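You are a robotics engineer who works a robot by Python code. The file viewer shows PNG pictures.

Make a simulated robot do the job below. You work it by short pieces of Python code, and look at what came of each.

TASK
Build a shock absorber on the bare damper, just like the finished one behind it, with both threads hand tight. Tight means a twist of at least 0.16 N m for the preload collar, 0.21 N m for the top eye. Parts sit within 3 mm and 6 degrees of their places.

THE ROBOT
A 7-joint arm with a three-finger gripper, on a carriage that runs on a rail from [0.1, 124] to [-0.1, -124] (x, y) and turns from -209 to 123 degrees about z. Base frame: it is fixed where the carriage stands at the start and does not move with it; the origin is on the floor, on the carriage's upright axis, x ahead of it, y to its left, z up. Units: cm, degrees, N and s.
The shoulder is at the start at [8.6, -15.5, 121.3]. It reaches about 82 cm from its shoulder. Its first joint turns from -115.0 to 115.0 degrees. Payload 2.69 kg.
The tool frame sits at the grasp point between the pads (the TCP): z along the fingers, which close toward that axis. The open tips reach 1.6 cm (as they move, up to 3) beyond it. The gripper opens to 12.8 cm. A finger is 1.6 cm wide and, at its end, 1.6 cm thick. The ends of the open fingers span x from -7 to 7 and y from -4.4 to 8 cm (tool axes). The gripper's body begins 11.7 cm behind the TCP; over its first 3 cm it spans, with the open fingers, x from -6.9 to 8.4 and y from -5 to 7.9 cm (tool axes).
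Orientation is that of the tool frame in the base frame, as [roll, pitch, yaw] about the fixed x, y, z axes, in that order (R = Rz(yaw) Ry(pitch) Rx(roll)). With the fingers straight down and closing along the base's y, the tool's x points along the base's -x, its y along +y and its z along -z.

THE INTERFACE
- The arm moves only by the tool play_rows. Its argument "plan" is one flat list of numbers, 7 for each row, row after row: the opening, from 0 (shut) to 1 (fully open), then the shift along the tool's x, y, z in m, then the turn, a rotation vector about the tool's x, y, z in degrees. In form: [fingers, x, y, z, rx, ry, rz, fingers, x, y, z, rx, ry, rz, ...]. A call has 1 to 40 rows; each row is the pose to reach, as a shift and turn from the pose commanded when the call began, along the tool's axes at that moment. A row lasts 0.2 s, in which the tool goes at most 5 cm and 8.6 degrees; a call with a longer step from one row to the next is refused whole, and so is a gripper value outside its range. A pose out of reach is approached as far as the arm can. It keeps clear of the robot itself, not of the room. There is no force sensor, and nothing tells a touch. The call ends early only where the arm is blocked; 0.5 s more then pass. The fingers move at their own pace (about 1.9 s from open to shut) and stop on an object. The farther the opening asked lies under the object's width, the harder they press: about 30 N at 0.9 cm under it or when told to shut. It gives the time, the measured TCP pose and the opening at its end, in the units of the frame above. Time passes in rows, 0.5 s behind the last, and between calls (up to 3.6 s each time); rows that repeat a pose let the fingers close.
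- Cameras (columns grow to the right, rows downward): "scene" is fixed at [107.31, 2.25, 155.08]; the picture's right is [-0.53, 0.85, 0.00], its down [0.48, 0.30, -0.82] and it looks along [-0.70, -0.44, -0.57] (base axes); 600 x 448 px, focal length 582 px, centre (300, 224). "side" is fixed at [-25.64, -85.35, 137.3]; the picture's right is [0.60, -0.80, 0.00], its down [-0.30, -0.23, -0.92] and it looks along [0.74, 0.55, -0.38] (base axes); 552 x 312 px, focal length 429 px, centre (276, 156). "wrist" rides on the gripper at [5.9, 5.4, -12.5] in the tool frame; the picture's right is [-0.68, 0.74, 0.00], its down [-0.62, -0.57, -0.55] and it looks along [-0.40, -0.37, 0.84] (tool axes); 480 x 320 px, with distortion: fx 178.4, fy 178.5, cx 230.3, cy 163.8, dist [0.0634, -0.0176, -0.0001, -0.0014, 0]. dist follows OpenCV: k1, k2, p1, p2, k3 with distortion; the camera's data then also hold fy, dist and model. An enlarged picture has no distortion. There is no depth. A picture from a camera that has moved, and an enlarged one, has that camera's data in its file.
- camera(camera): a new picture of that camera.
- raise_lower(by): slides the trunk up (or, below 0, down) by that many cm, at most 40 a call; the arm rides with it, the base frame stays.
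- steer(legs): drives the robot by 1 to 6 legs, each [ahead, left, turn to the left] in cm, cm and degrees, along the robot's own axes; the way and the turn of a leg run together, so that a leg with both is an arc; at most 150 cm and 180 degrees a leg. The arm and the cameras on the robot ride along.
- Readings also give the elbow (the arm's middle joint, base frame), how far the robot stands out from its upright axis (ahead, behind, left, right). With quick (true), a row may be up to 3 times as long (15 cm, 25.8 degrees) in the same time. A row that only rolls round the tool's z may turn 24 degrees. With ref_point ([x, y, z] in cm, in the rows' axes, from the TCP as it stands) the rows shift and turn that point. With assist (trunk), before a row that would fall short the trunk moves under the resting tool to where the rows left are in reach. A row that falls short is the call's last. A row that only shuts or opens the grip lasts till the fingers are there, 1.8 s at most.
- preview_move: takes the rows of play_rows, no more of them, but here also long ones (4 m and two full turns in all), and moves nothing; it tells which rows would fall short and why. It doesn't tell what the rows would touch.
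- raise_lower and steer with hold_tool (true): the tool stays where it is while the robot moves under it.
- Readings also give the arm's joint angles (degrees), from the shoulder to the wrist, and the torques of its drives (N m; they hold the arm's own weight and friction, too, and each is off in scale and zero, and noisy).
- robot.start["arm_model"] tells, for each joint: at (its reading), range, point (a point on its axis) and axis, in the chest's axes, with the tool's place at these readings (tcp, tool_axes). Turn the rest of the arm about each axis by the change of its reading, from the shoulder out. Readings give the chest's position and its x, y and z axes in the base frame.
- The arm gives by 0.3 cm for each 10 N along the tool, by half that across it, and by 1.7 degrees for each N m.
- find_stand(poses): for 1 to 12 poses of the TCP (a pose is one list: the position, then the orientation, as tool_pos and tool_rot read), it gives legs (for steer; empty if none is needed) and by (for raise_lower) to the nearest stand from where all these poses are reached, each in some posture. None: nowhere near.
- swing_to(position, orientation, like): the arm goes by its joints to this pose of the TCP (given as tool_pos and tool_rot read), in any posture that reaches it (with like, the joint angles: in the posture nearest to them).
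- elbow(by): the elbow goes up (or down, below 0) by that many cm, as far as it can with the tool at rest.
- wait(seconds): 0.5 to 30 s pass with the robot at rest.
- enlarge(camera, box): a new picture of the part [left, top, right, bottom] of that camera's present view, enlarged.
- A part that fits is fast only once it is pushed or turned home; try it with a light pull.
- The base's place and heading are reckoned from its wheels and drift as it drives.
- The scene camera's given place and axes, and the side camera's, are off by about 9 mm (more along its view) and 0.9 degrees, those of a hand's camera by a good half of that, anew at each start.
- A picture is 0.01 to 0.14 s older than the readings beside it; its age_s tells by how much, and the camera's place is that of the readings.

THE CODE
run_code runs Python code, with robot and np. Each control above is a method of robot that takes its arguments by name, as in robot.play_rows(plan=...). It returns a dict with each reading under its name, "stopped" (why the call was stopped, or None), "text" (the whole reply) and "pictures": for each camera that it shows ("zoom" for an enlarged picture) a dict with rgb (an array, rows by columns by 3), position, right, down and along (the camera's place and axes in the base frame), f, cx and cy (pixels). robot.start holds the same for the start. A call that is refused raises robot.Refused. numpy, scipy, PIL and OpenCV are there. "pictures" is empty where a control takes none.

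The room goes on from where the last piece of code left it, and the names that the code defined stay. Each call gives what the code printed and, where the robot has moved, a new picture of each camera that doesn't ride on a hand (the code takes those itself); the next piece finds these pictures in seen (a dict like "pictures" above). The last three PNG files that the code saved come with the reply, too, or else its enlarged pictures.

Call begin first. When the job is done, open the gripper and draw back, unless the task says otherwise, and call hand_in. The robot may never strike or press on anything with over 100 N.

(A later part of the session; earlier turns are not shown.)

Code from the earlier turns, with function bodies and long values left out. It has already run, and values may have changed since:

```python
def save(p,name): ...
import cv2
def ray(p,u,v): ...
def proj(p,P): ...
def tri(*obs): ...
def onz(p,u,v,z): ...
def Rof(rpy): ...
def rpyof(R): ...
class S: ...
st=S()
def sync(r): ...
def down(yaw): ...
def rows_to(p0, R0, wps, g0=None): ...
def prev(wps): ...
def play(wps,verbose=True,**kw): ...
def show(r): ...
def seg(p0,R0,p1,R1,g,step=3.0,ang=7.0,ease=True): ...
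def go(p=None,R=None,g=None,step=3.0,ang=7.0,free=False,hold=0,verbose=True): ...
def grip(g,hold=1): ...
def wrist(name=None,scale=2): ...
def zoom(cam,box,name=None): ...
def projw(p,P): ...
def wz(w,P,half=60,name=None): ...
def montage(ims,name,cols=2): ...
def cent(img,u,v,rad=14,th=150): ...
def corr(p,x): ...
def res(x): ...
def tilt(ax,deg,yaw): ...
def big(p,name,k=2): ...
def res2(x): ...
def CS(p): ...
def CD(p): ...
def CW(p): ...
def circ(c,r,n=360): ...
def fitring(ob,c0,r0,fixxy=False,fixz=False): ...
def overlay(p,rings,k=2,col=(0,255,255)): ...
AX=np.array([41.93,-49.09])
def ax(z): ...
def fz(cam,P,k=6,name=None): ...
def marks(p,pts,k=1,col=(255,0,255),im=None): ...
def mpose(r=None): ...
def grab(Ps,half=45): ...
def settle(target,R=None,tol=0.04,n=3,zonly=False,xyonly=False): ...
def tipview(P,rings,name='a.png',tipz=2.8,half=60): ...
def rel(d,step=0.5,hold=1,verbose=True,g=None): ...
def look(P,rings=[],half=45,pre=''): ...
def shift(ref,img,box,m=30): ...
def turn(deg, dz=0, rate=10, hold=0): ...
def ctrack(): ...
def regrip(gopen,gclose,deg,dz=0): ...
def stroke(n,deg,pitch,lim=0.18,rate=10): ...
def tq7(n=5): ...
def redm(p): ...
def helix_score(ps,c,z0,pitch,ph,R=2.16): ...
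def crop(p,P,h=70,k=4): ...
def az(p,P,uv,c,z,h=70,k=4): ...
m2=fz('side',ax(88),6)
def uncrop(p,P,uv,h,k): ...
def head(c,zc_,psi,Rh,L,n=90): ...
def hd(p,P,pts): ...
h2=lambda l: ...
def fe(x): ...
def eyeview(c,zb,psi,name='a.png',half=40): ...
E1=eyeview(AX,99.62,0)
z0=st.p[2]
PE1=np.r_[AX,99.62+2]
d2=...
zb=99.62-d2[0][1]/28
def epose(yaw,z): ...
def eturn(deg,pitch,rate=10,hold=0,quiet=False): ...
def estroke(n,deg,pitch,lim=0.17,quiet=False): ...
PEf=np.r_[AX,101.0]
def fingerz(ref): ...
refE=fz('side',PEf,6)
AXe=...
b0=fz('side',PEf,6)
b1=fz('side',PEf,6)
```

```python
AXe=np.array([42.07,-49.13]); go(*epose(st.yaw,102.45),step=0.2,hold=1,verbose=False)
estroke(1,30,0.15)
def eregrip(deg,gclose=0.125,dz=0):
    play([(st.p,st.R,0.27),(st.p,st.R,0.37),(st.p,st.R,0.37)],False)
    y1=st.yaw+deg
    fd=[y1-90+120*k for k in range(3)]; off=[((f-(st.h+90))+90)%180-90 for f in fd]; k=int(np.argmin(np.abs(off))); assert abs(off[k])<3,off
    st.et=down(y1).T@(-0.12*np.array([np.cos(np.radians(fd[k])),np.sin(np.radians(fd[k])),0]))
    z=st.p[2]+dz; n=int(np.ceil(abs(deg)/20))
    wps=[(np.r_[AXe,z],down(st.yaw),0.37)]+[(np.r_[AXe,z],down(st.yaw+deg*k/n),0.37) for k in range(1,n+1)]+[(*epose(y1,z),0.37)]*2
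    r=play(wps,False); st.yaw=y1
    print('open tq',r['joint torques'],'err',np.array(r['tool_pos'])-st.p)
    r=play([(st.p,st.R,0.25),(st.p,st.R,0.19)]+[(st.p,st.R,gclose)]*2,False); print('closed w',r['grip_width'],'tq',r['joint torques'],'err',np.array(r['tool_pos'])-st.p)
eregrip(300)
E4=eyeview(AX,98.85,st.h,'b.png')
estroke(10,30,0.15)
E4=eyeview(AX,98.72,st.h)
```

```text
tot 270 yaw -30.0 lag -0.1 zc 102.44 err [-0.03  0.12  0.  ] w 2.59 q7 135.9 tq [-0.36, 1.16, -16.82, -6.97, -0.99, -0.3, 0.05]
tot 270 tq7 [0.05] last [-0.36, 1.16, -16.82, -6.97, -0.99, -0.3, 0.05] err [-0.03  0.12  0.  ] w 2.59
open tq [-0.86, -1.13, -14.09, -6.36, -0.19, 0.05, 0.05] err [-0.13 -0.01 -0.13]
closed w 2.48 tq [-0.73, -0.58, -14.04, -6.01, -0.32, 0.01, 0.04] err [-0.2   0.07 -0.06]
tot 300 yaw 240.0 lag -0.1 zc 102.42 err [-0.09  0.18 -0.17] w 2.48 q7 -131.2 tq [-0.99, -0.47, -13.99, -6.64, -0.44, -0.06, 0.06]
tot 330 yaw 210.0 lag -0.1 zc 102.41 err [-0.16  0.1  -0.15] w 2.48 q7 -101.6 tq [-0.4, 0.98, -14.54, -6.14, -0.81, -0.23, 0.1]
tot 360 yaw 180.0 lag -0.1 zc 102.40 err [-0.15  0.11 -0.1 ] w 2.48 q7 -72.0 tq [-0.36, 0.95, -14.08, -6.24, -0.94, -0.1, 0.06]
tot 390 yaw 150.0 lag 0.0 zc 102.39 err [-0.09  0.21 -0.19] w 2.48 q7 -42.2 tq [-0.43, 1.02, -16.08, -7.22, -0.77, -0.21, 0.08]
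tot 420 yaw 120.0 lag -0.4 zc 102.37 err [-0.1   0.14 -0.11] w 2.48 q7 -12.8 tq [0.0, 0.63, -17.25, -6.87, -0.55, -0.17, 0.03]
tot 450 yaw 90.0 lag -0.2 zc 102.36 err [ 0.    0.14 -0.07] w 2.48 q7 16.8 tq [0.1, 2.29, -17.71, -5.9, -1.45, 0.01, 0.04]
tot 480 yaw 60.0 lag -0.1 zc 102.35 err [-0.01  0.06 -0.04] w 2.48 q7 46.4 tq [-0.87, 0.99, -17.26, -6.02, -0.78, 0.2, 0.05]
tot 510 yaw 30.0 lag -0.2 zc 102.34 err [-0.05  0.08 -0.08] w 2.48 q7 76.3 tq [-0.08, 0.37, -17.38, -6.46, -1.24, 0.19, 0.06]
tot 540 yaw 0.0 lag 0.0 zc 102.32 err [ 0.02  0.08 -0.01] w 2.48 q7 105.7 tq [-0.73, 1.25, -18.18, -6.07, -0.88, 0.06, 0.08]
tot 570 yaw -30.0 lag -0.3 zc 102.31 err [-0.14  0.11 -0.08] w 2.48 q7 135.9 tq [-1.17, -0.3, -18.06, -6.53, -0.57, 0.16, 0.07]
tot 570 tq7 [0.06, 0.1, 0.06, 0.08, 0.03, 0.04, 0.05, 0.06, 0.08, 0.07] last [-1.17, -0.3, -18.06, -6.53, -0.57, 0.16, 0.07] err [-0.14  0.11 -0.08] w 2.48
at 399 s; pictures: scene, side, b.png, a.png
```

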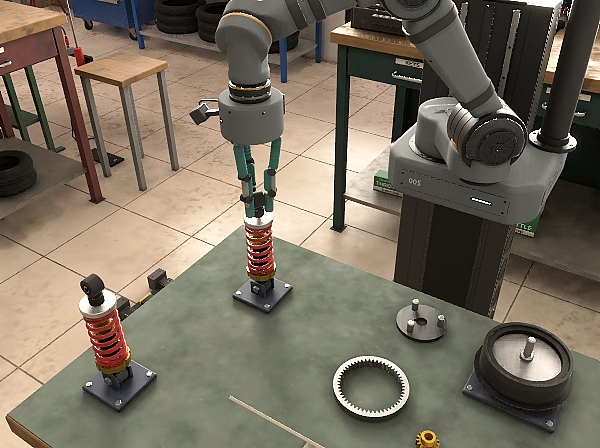

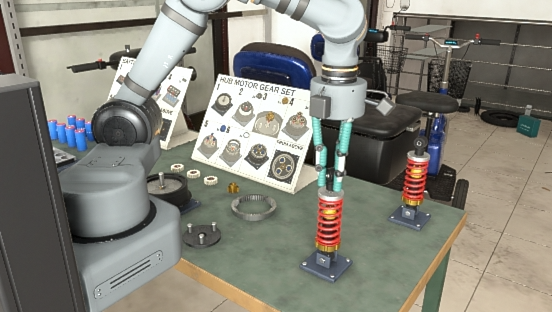

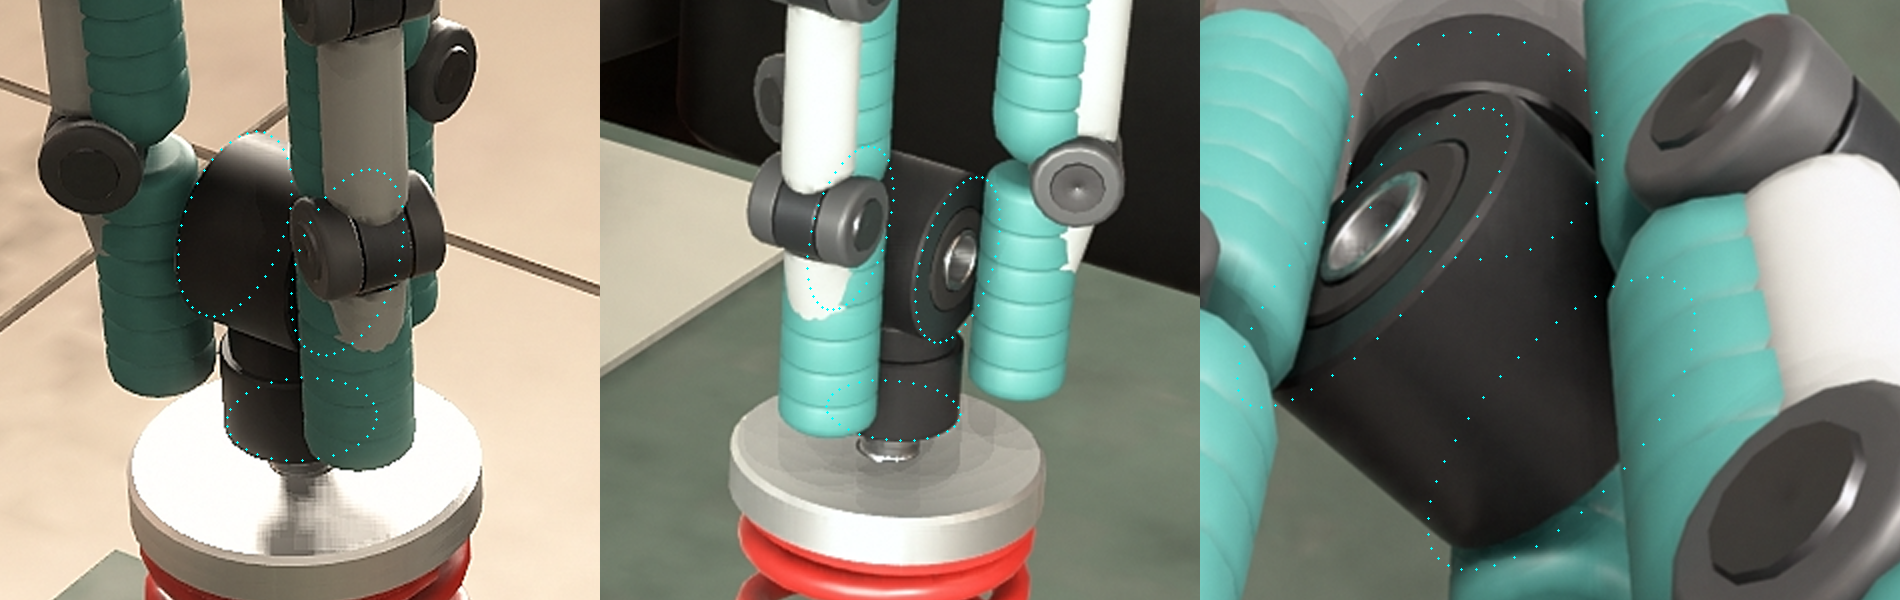

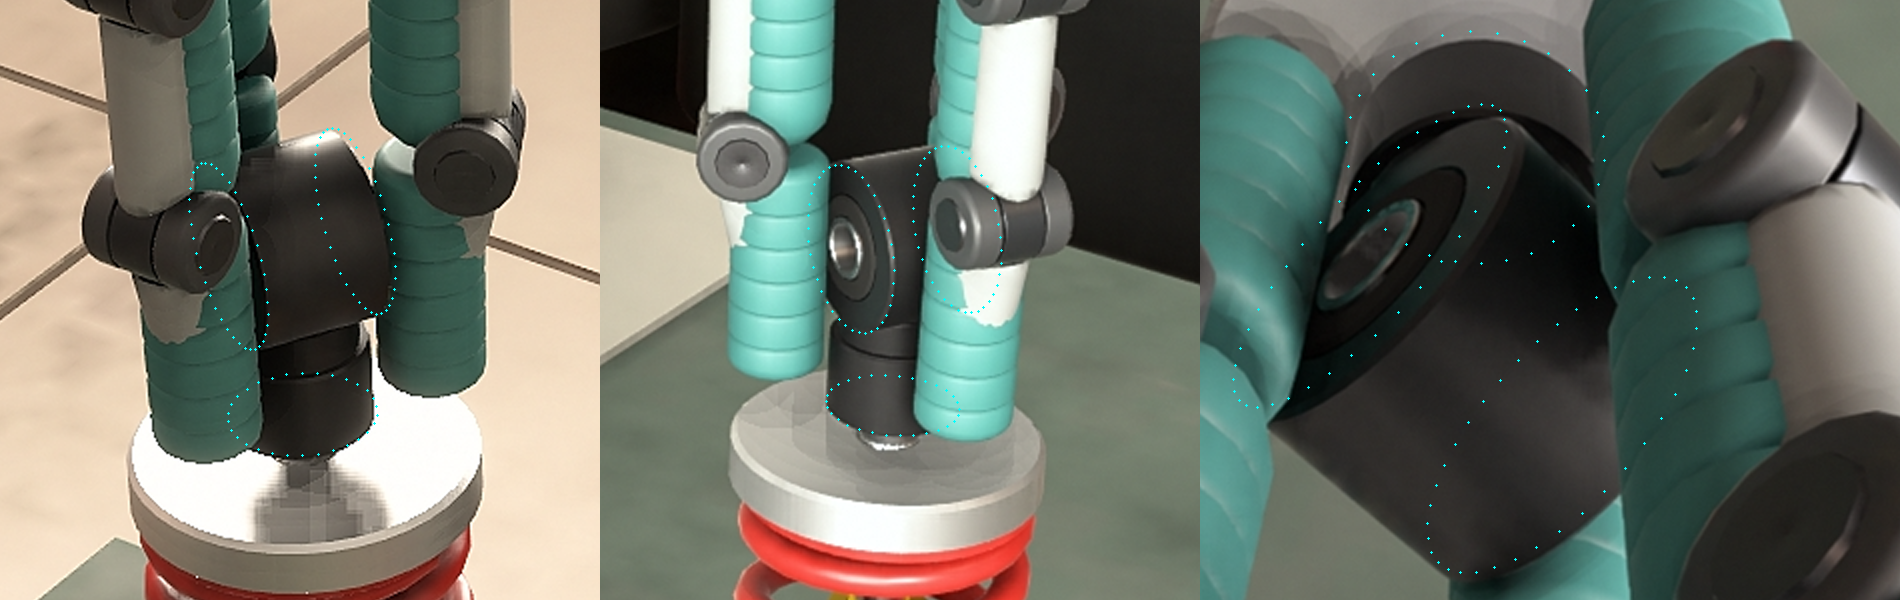

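```python
hit=False
for s_ in range(2):
    eregrip(300)
    if estroke(15,20,0.15,quiet=True): hit=True; break
E4=eyeview(AX,98.72-0.15*(st.tot-570)/360,st.h); print(st.tot,st.h,st.p)
```

```text
open tq [-0.58, -1.26, -14.12, -6.52, -0.17, 0.03, 0.07] err [-0.27  0.09 -0.03]
closed w 2.61 tq [-1.39, -0.79, -13.99, -4.82, -0.18, 0.41, 0.04] err [-0.16  0.03  0.01]
tot 870 tq7 [0.08, 0.05, 0.07, 0.07, 0.07, 0.07, 0.05, 0.07, 0.08, 0.05, 0.03, 0.09, 0.07, 0.08, 0.09] last [-0.49, 1.03, -15.13, -5.36, -1.05, 0.12, 0.09] err [-0.09  0.14 -0.1 ] w 2.61
open tq [-0.95, -0.67, -12.2, -6.51, -0.17, 0.0, 0.06] err [-0.19  0.08  0.07]
closed w 2.6 tq [-0.08, 0.26, -12.39, -5.97, -0.84, -0.13, 0.04] err [-0.12  0.26 -0.13]
tot 1170 tq7 [0.07, 0.1, 0.07, 0.09, 0.07, 0.07, 0.09, 0.06, 0.06, 0.07, 0.07, 0.08, 0.06, 0.06, 0.05] last [-1.42, -0.29, -15.3, -6.4, -0.11, 0.03, 0.05] err [-0.22  0.14 -0.05] w 2.6
1170 -1170.0 [ 42.19 -49.13 102.06]
at 436 s; pictures: scene, side, a.png
```

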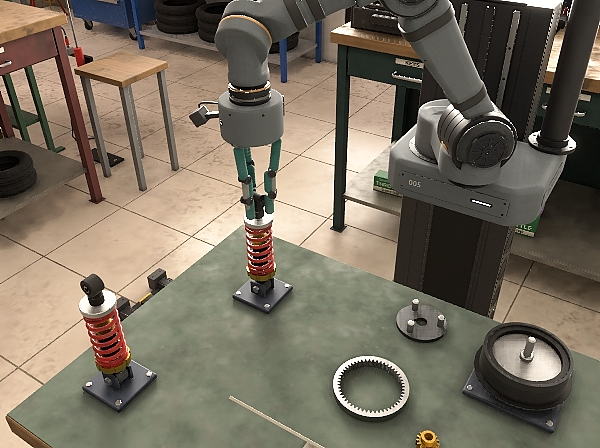

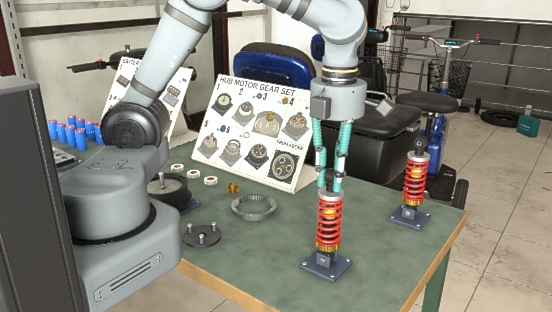

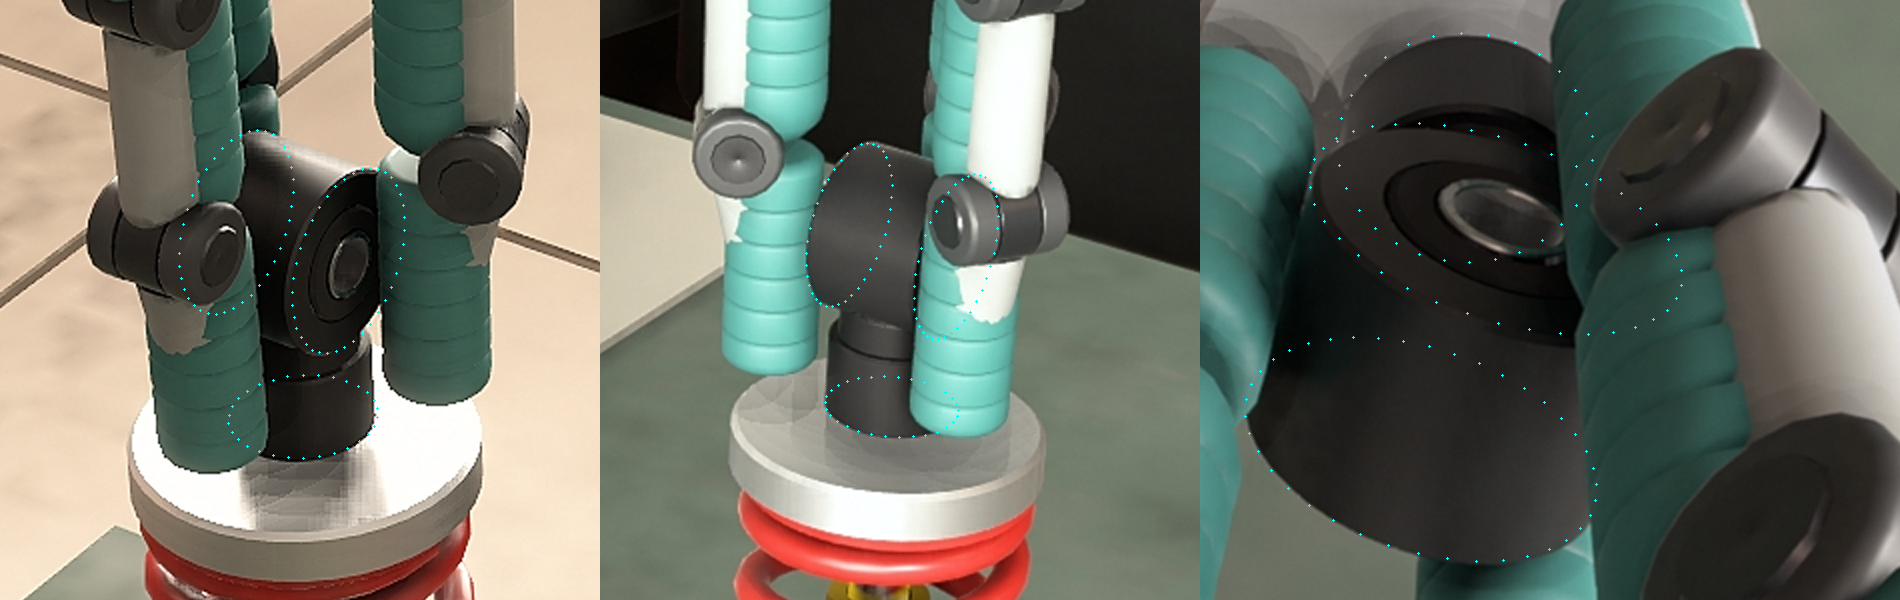

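```python
eregrip(300)
hit=estroke(20,15,0.15,quiet=True)
if not hit:
    eregrip(300); hit=estroke(24,10,0.15,quiet=True)
E4=eyeview(AX,98.72-0.15*(st.tot-570)/360,st.h); print(hit,st.tot,st.h,st.yaw,st.p)
```

```text
open tq [-0.79, -1.0, -12.58, -6.5, -0.18, 0.04, 0.06] err [-0.2   0.23 -0.09]
closed w 2.49 tq [-0.73, -0.62, -12.95, -5.99, -0.28, 0.01, 0.0] err [-0.16  0.25 -0.1 ]
tot 1470 tq7 [0.08, 0.05, 0.06, 0.08, 0.07, 0.06, 0.07, 0.07, 0.1, 0.08, 0.06, 0.08, 0.06, 0.08, 0.05, 0.07, 0.06, 0.06, 0.03, 0.08] last [-0.93, 0.66, -14.32, -4.85, -0.96, 0.13, 0.08] err [-0.08  0.06 -0.08] w 2.49
open tq [-0.67, -0.39, -13.3, -5.77, -0.01, -0.09, 0.01] err [-0.28  0.1  -0.07]
closed w 2.6 tq [-1.28, -1.1, -12.98, -5.98, -0.05, -0.01, 0.04] err [-0.27  0.07 -0.07]
tot 1710 tq7 [0.06, 0.06, 0.07, 0.08, 0.08, 0.06, 0.06, 0.07, 0.07, 0.06, 0.05, 0.07, 0.1, 0.08, 0.05, 0.05, 0.06, 0.07, 0.09, 0.06, 0.04, 0.08, 0.07, 0.07] last [-0.56, 0.82, -16.0, -6.48, -1.03, 0.21, 0.07] err [-0.01  0.05 -0.15] w 2.6
False 1710 -1710.0 30.0 [ 41.95 -49.13 101.84]
at 482 s; pictures: scene, side, a.png
```

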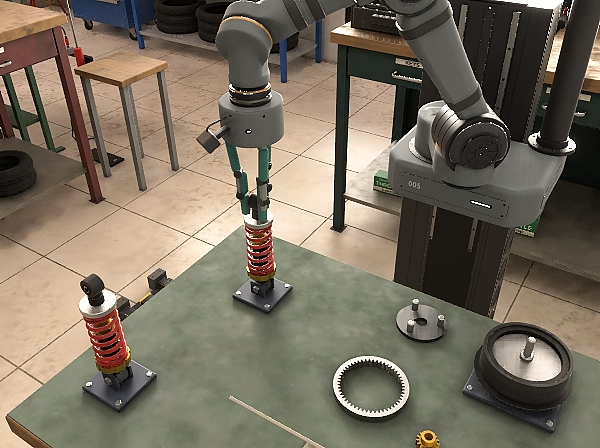

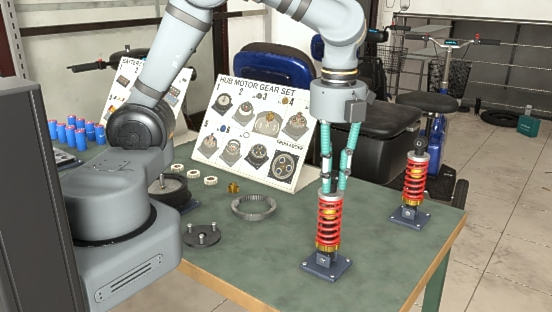

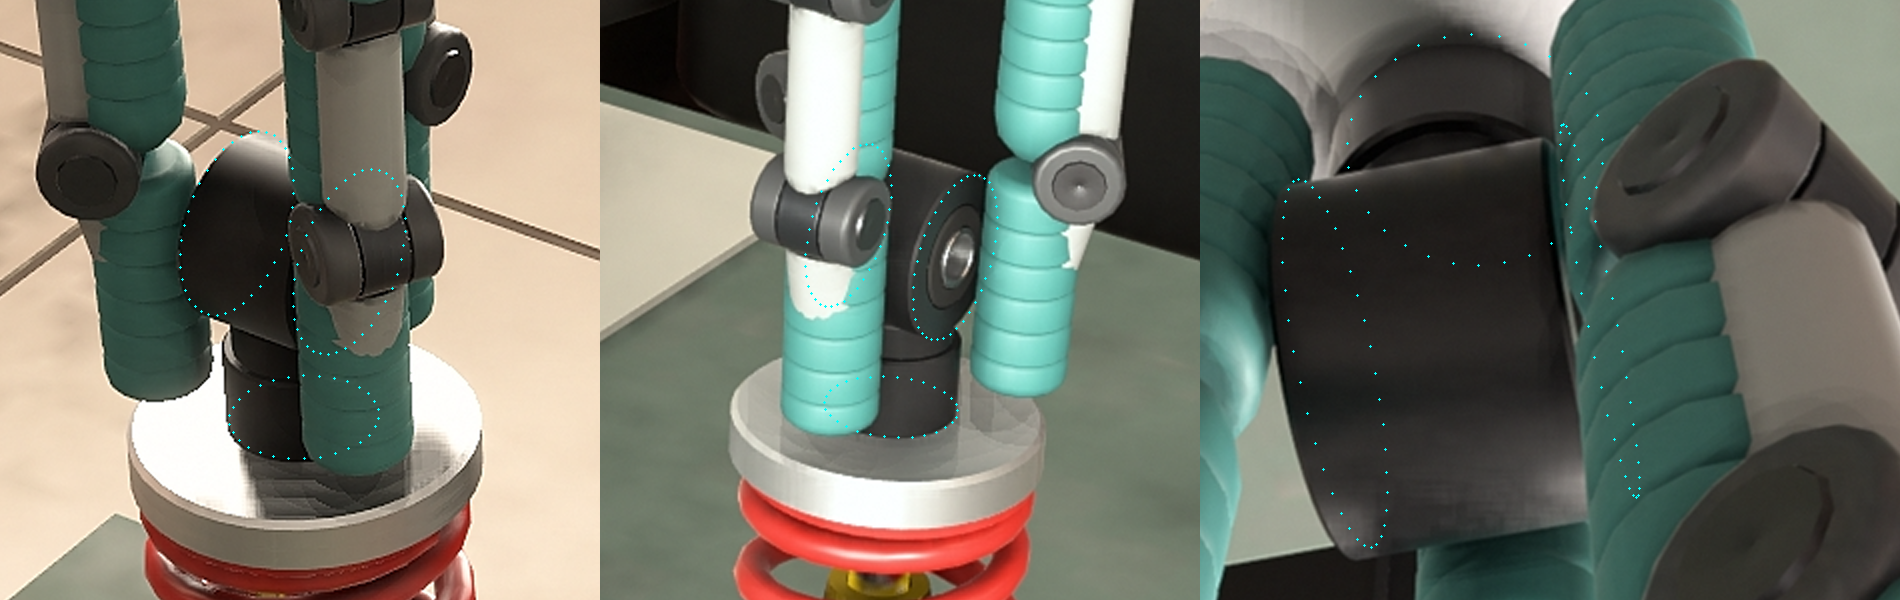

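```python
eregrip(180,gclose=0.11)
hit=estroke(5,10,0.15,lim=0.15)
if not hit: hit=estroke(15,4,0.15,lim=0.2)
E5=eyeview(AX,98.2,st.h); print(hit,st.tot,st.h,st.yaw,st.p)
```

```text
open tq [-0.96, -0.87, -13.17, -6.44, -0.19, 0.04, 0.1] err [-0.09  0.14 -0.03]
closed w 2.59 tq [-0.46, -1.04, -13.71, -7.57, -0.14, -0.4, 0.05] err [-0.13  0.09 -0.07]
tot 1720 yaw 200.0 lag 0.0 zc 101.83 err [-0.12  0.1  -0.06] w 2.59 q7 -89.7 tq [-0.88, -0.67, -13.73, -7.57, -0.08, -0.37, 0.08]
tot 1730 yaw 190.0 lag -0.1 zc 101.83 err [-0.11  0.12 -0.07] w 2.59 q7 -79.9 tq [-0.37, 0.5, -13.87, -7.49, -0.63, -0.45, 0.06]
tot 1740 yaw 180.0 lag -0.2 zc 101.82 err [-0.1   0.12 -0.06] w 2.59 q7 -70.7 tq [-0.09, 0.53, -14.68, -7.26, -0.73, -0.67, 0.06]
tot 1750 yaw 170.0 lag -0.1 zc 101.82 err [-0.1   0.14 -0.07] w 2.59 q7 -61.1 tq [-0.15, 0.6, -14.46, -7.71, -0.73, -0.51, 0.08]
tot 1760 yaw 160.0 lag -0.1 zc 101.82 err [-0.09  0.14 -0.07] w 2.59 q7 -51.2 tq [-0.32, 0.77, -14.6, -7.45, -0.65, -0.52, 0.08]
tot 1760 tq7 [0.08, 0.06, 0.06, 0.08, 0.08] last [-0.32, 0.77, -14.6, -7.45, -0.65, -0.52, 0.08] err [-0.09  0.14 -0.07] w 2.59
tot 1764 yaw 156.0 lag -0.1 zc 101.81 err [-0.08  0.14 -0.06] w 2.59 q7 -47.3 tq [-0.29, 0.64, -15.72, -8.04, -0.62, -0.47, 0.1]
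tot 1768 yaw 152.0 lag -0.1 zc 101.81 err [-0.07  0.14 -0.06] w 2.59 q7 -43.4 tq [-0.27, 0.44, -15.68, -8.3, -0.6, -0.45, 0.11]
tot 1772 yaw 148.0 lag -0.1 zc 101.81 err [-0.08  0.15 -0.06] w 2.59 q7 -39.6 tq [-0.37, 0.45, -16.0, -8.42, -0.58, -0.46, 0.12]
tot 1776 yaw 144.0 lag -0.1 zc 101.81 err [-0.07  0.23 -0.14] w 2.59 q7 -35.6 tq [0.01, 0.2, -16.13, -8.28, -0.72, -0.38, 0.13]
tot 1780 yaw 140.0 lag 0.1 zc 101.81 err [-0.07  0.23 -0.14] w 2.59 q7 -31.8 tq [-0.2, 0.72, -16.06, -8.5, -0.62, -0.47, 0.12]
tot 1784 yaw 136.0 lag 0.1 zc 101.81 err [-0.06  0.23 -0.14] w 2.59 q7 -27.9 tq [-0.13, 0.58, -16.02, -8.45, -0.59, -0.52, 0.13]
tot 1788 yaw 132.0 lag -0.1 zc 101.81 err [-0.06  0.23 -0.15] w 2.59 q7 -23.9 tq [-0.06, 0.48, -16.01, -8.32, -0.59, -0.51, 0.16]
tot 1792 yaw 128.0 lag 0.3 zc 101.80 err [-0.06  0.23 -0.14] w 2.59 q7 -20.3 tq [-0.27, 0.76, -16.0, -8.44, -0.54, -0.48, 0.15]
tot 1796 yaw 124.0 lag 0.4 zc 101.80 err [-0.06  0.22 -0.14] w 2.59 q7 -16.4 tq [-0.09, 0.34, -16.16, -8.16, -0.53, -0.52, 0.15]
tot 1800 yaw 120.0 lag -0.1 zc 101.80 err [-0.07  0.21 -0.14] w 2.59 q7 -12.0 tq [-0.22, 0.18, -16.33, -8.12, -0.57, -0.65, 0.17]
tot 1804 yaw 116.0 lag -0.1 zc 101.80 err [-0.09  0.1  -0.04] w 2.59 q7 -7.9 tq [0.07, 0.79, -16.55, -8.15, -0.49, -0.58, 0.16]
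tot 1808 yaw 112.0 lag 0.4 zc 101.80 err [-0.09  0.11 -0.04] w 2.59 q7 -4.4 tq [-0.11, 1.09, -16.01, -8.35, -0.62, -0.5, 0.2]
tot 1812 yaw 108.0 lag 0.0 zc 101.80 err [-0.1   0.11 -0.04] w 2.59 q7 -0.3 tq [-0.11, 1.01, -16.2, -8.0, -0.61, -0.51, 0.18]
tot 1816 yaw 104.0 lag 0.1 zc 101.79 err [-0.09  0.11 -0.03] w 2.59 q7 3.7 tq [-0.17, 0.88, -16.02, -8.29, -0.57, -0.46, 0.21]
TORQUE [0.1, 0.11, 0.12, 0.13, 0.12, 0.13, 0.16, 0.15, 0.15, 0.17, 0.16, 0.2, 0.18, 0.21]
True 1816 -1816.0 104.0 [ 42.04 -49.25 101.79]
at 498 s; pictures: scene, side, a.png
```

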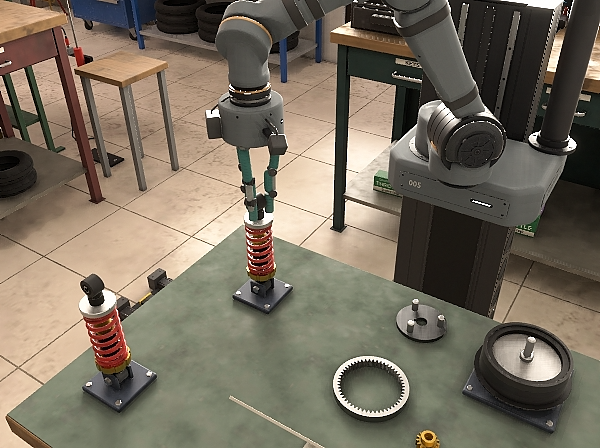

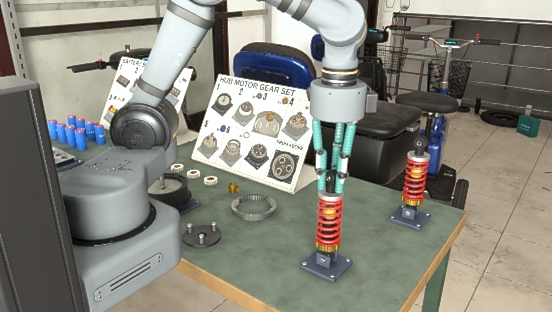

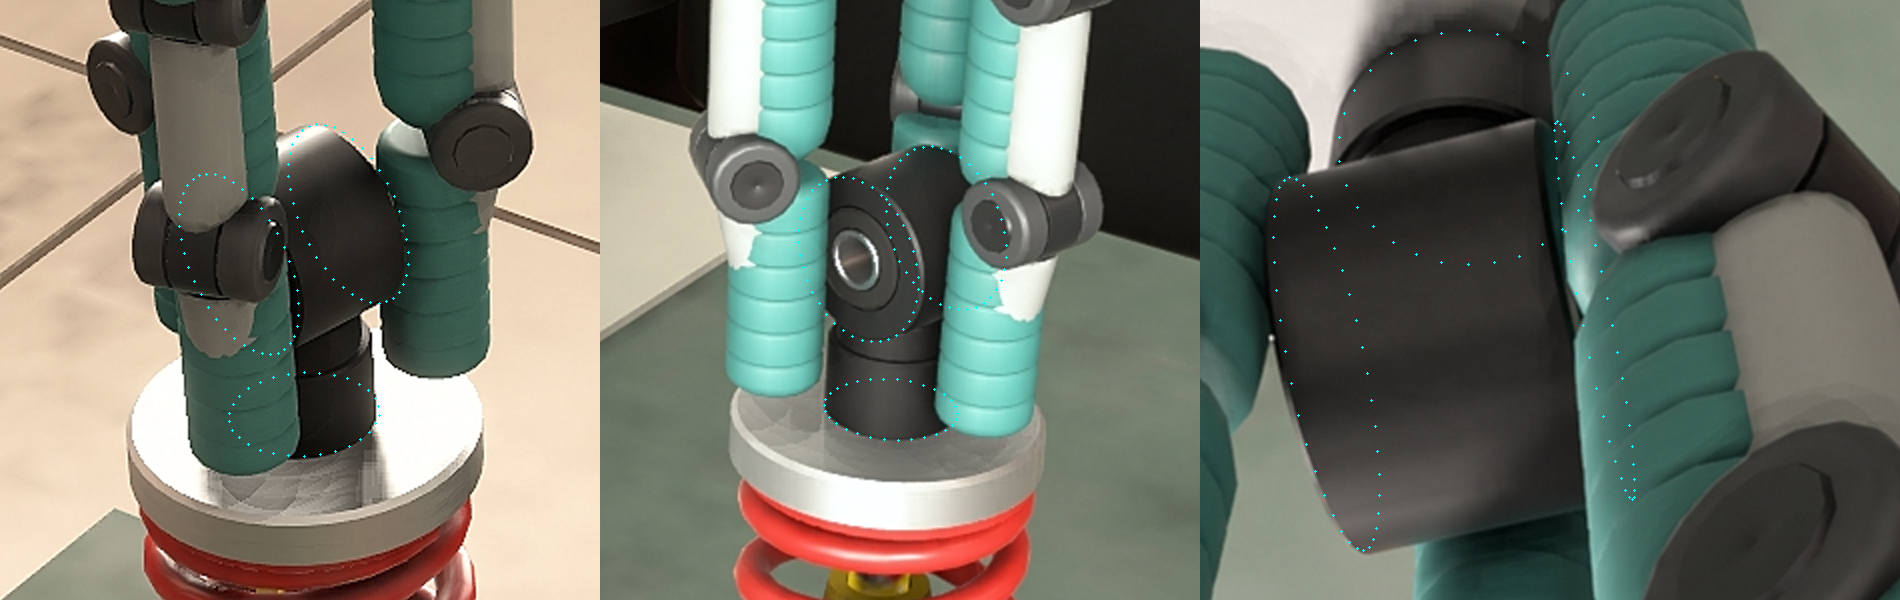

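```python
ims=[]
for i in range(16):
    r=eturn(3,0.15)
    if r['joint torques'][6]>0.37 or r['grip_width']>2.8: break
E6=eyeview(AX,98.2,st.h); print(st.tot,st.h,st.yaw,tq7(3))
```

```text
tot 1819 yaw 101.0 lag 0.3 zc 101.79 err [-0.09  0.1  -0.03] w 2.59 q7 6.4 tq [-0.07, 1.06, -15.88, -8.33, -0.54, -0.42, 0.2]
tot 1822 yaw 98.0 lag 0.3 zc 101.79 err [-0.1   0.11 -0.04] w 2.59 q7 9.3 tq [-0.27, 0.82, -16.2, -8.17, -0.48, -0.49, 0.2]
tot 1825 yaw 95.0 lag 0.4 zc 101.79 err [-0.09  0.11 -0.04] w 2.59 q7 12.3 tq [-0.13, 0.73, -16.23, -8.28, -0.42, -0.46, 0.22]
tot 1828 yaw 92.0 lag 0.2 zc 101.79 err [-0.09  0.11 -0.04] w 2.59 q7 15.4 tq [-0.32, 0.82, -16.37, -8.34, -0.47, -0.53, 0.21]
tot 1831 yaw 89.0 lag 0.5 zc 101.79 err [-0.05  0.14 -0.06] w 2.59 q7 18.1 tq [0.25, 0.64, -16.61, -9.41, -0.32, -0.8, 0.22]
tot 1834 yaw 86.0 lag 0.2 zc 101.79 err [-0.05  0.15 -0.06] w 2.59 q7 21.3 tq [0.09, 0.76, -16.25, -8.73, -0.52, -0.55, 0.24]
tot 1837 yaw 83.0 lag 0.5 zc 101.78 err [-0.05  0.15 -0.05] w 2.59 q7 24.0 tq [0.0, 1.12, -16.3, -8.74, -0.49, -0.53, 0.24]
tot 1840 yaw 80.0 lag 0.2 zc 101.78 err [-0.05  0.15 -0.05] w 2.59 q7 27.2 tq [0.22, 1.07, -16.62, -8.61, -0.56, -0.66, 0.27]
tot 1843 yaw 77.0 lag 0.2 zc 101.78 err [-0.07  0.15 -0.04] w 2.59 q7 30.6 tq [0.27, -0.01, -16.47, -8.9, -0.67, -0.62, 0.26]
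tot 1846 yaw 74.0 lag 0.3 zc 101.78 err [-0.07  0.15 -0.05] w 2.59 q7 33.2 tq [0.57, 2.18, -16.57, -8.42, -0.88, -0.69, 0.27]
tot 1849 yaw 71.0 lag 0.5 zc 101.78 err [-0.18  0.19 -0.01] w 2.59 q7 36.0 tq [1.0, 1.72, -16.99, -8.14, -0.86, -0.52, 0.29]
tot 1852 yaw 68.0 lag 0.4 zc 101.78 err [-0.19  0.19 -0.01] w 2.59 q7 39.0 tq [0.66, 1.66, -16.86, -8.3, -0.89, -0.64, 0.28]
tot 1855 yaw 65.0 lag 0.4 zc 101.78 err [-0.18  0.2  -0.01] w 2.59 q7 42.1 tq [0.45, 1.73, -16.61, -8.55, -0.86, -0.59, 0.29]
tot 1858 yaw 62.0 lag 0.3 zc 101.78 err [-0.18  0.2  -0.01] w 2.59 q7 45.0 tq [0.39, 1.67, -16.75, -8.37, -0.84, -0.62, 0.3]
tot 1861 yaw 59.0 lag 0.5 zc 101.77 err [-0.18  0.21 -0.  ] w 2.59 q7 47.8 tq [0.4, 1.74, -16.79, -8.39, -0.84, -0.61, 0.31]
tot 1864 yaw 56.0 lag 0.5 zc 101.77 err [-0.19  0.21 -0.  ] w 2.59 q7 50.8 tq [1.2, 1.08, -16.52, -8.62, -0.97, -0.45, 0.29]
1864 -1864.0 56.0 0.18
at 508 s; pictures: scene, side, a.png
```

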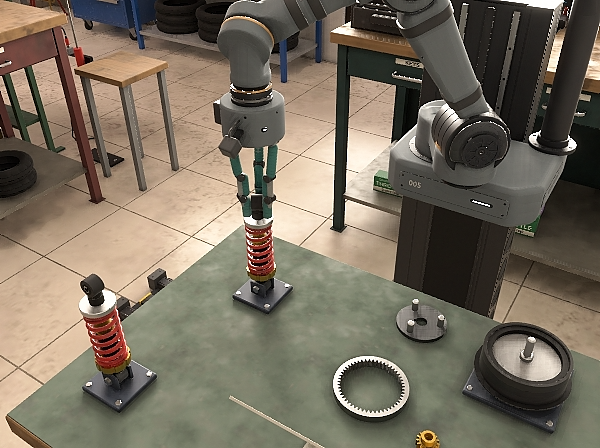

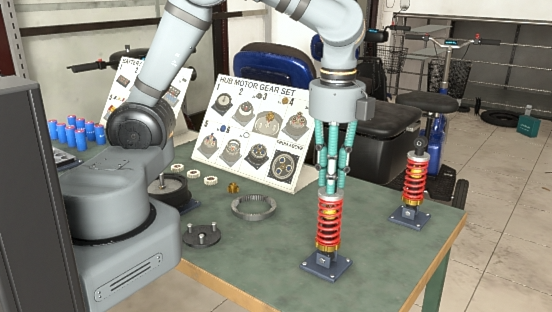

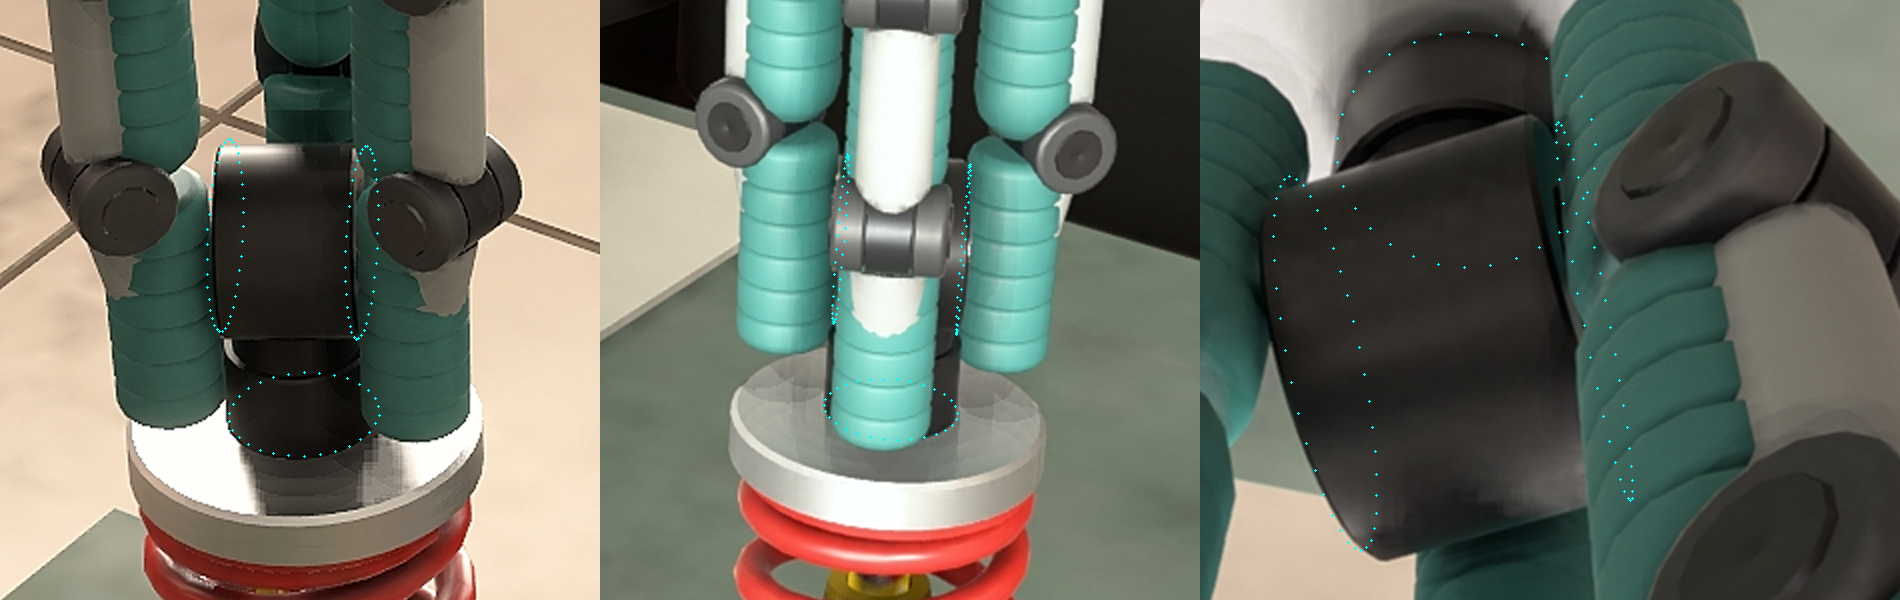

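```python
for i in range(12):
    r=eturn(3,0.15)
    if r['joint torques'][6]>0.42 or r['grip_width']>2.8: break
E7=eyeview(AX,98.2,st.h+8); print(st.tot,st.h,st.yaw,tq7(3))
```

```text
tot 1867 yaw 53.0 lag 0.6 zc 101.77 err [-0.19  0.14 -0.02] w 2.59 q7 53.6 tq [0.72, 2.05, -16.41, -8.61, -1.0, -0.58, 0.32]
tot 1870 yaw 50.0 lag 0.7 zc 101.77 err [-0.19  0.14 -0.02] w 2.59 q7 56.6 tq [0.69, 2.37, -16.71, -8.35, -0.95, -0.7, 0.31]
tot 1873 yaw 47.0 lag 0.7 zc 101.77 err [-0.21  0.15 -0.02] w 2.63 q7 59.5 tq [0.73, 2.28, -16.78, -8.32, -0.95, -0.73, 0.31]
tot 1876 yaw 44.0 lag 0.2 zc 101.77 err [-0.2   0.16 -0.02] w 2.63 q7 63.1 tq [1.23, 1.89, -16.85, -8.9, -0.98, -0.88, 0.33]
tot 1879 yaw 41.0 lag 0.8 zc 101.77 err [-0.19  0.15 -0.02] w 2.63 q7 65.5 tq [1.1, 2.09, -16.6, -9.2, -0.96, -0.83, 0.36]
tot 1882 yaw 38.0 lag 0.9 zc 101.77 err [-0.24  0.13  0.01] w 2.63 q7 68.5 tq [0.89, 2.04, -16.38, -8.55, -0.89, -0.58, 0.36]
tot 1885 yaw 35.0 lag 0.5 zc 101.76 err [-0.23  0.13  0.02] w 2.63 q7 71.7 tq [0.64, 1.75, -17.26, -8.06, -0.84, -0.6, 0.37]
tot 1888 yaw 32.0 lag 0.9 zc 101.76 err [-0.23  0.14  0.02] w 2.63 q7 74.4 tq [0.78, 1.97, -17.09, -8.99, -0.78, -0.77, 0.35]
tot 1891 yaw 29.0 lag 0.5 zc 101.76 err [-0.23  0.15  0.02] w 2.63 q7 77.7 tq [1.2, 1.08, -16.9, -9.19, -0.81, -0.73, 0.38]
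tot 1894 yaw 26.0 lag 0.5 zc 101.76 err [-0.21  0.24 -0.  ] w 2.63 q7 80.7 tq [1.02, 2.62, -17.03, -7.69, -1.26, -0.62, 0.38]
tot 1897 yaw 23.0 lag 0.8 zc 101.76 err [-0.21  0.25  0.  ] w 2.63 q7 83.3 tq [1.75, 2.68, -16.54, -8.55, -1.37, -0.81, 0.39]
tot 1900 yaw 20.0 lag 0.7 zc 101.76 err [-0.2   0.25  0.  ] w 2.63 q7 86.4 tq [1.68, 2.59, -16.84, -8.72, -1.35, -0.85, 0.4]
1900 -1900.0 20.0 0.237
at 515 s; pictures: scene, side, a.png
```

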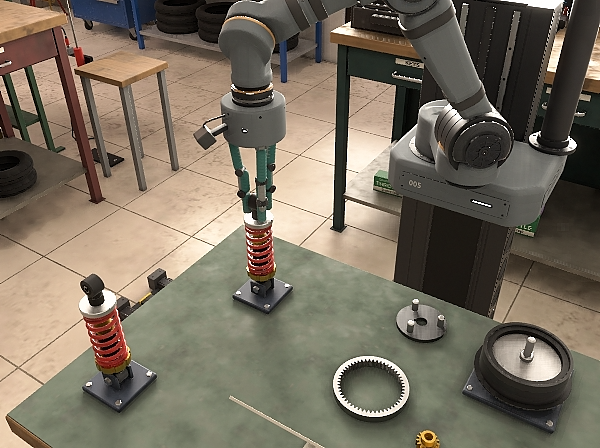

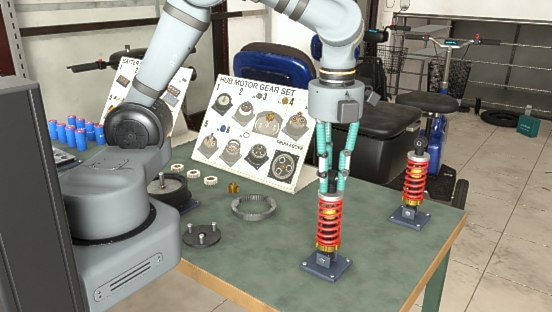

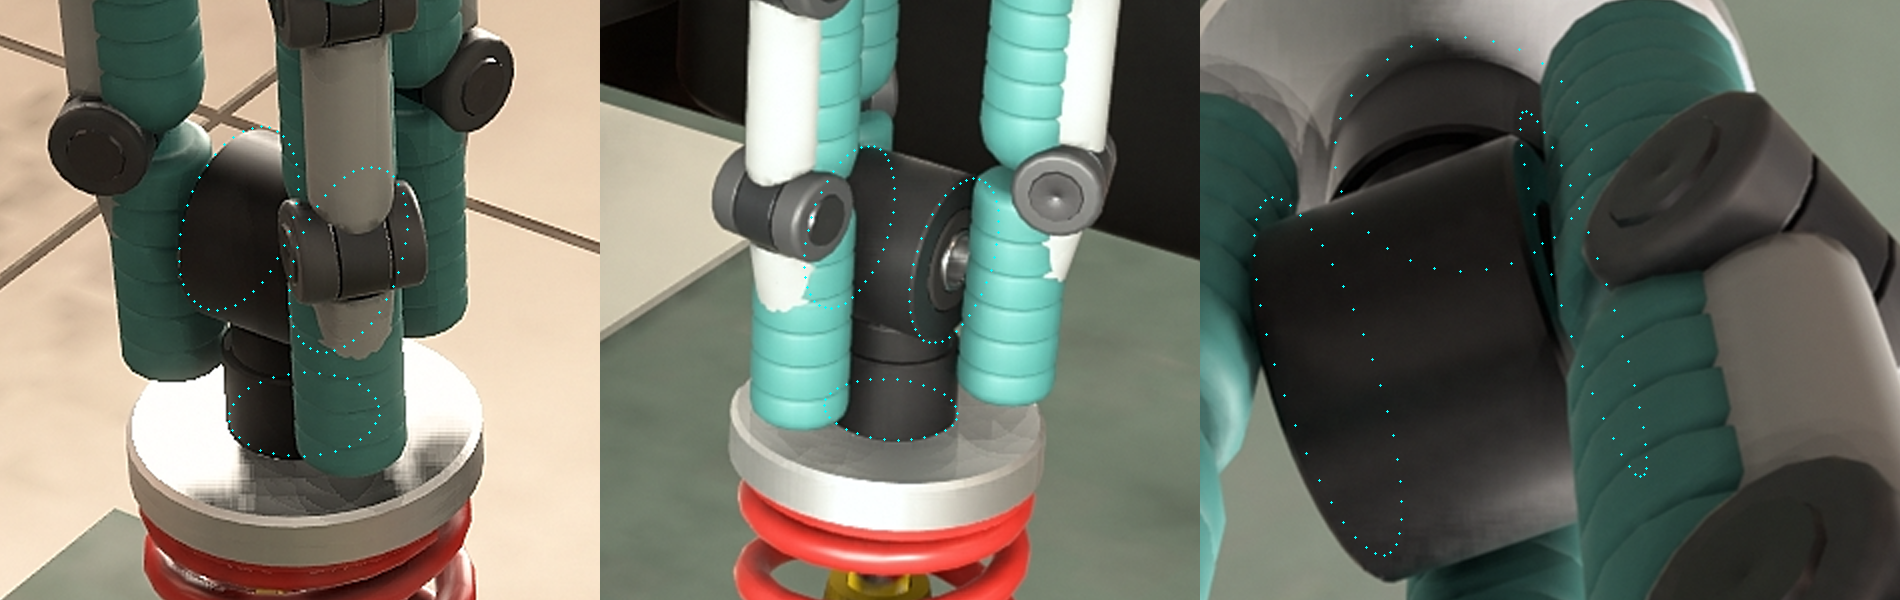

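```python
play([(st.p,st.R,0.27),(st.p,st.R,0.45),(st.p,st.R,0.45)],False)
go(np.r_[AXe,108],step=1.5,verbose=False); go(R=down(150),ang=20,hold=1); st.yaw=150.0
PF=[72.2,-56.2,100.5]
ms=fz('scene',ax(100.6),6); md=fz('side',ax(100.6),6); fs=fz('scene',PF,6); fd=fz('side',PF,6)
def ov(p,c,zb,psi,P):
    im=overlay(p,[],k=3)
    for q in (proj(p,np.r_[head(c,zb+3.04,psi,1.39,2.0,40),circ([*c,zb],1.1,30)])+.5)*3-.5: cv2.circle(im,(int(round(q[0])),int(round(q[1]))),1,(0,255,255),-1)
    u,v=(proj(p,P)*3).astype(int); return im[max(0,v-300):v+300,u-260:u+260]
montage([ov(ms,AX,98.17,-91,ax(100.6)),ov(md,AX,98.17,-91,ax(100.6)),ov(fs,np.array([72.22,-56.22]),98.03,0,PF),ov(fd,np.array([72.22,-56.22]),98.03,0,PF)],'a.png')
m3=fz('side',ax(88),6); montage([crop(m2,ax(87.5)),crop(m3,ax(87.5))],'b.png')
```

```text
t 520.2 pos [41.82, -49.15, 108.05] rot [-179.7, 0.0, 150.1] w 5.75 err [-0.25 -0.02  0.05] q [-13.3, 63.1, 10.0, 96.2, -25.8, 87.6, -45.5] tq [-0.65, -1.4, -11.89, -6.45, -0.03, -0.03, 0.03]
at 520 s; pictures: scene, side, a.png, b.png
```

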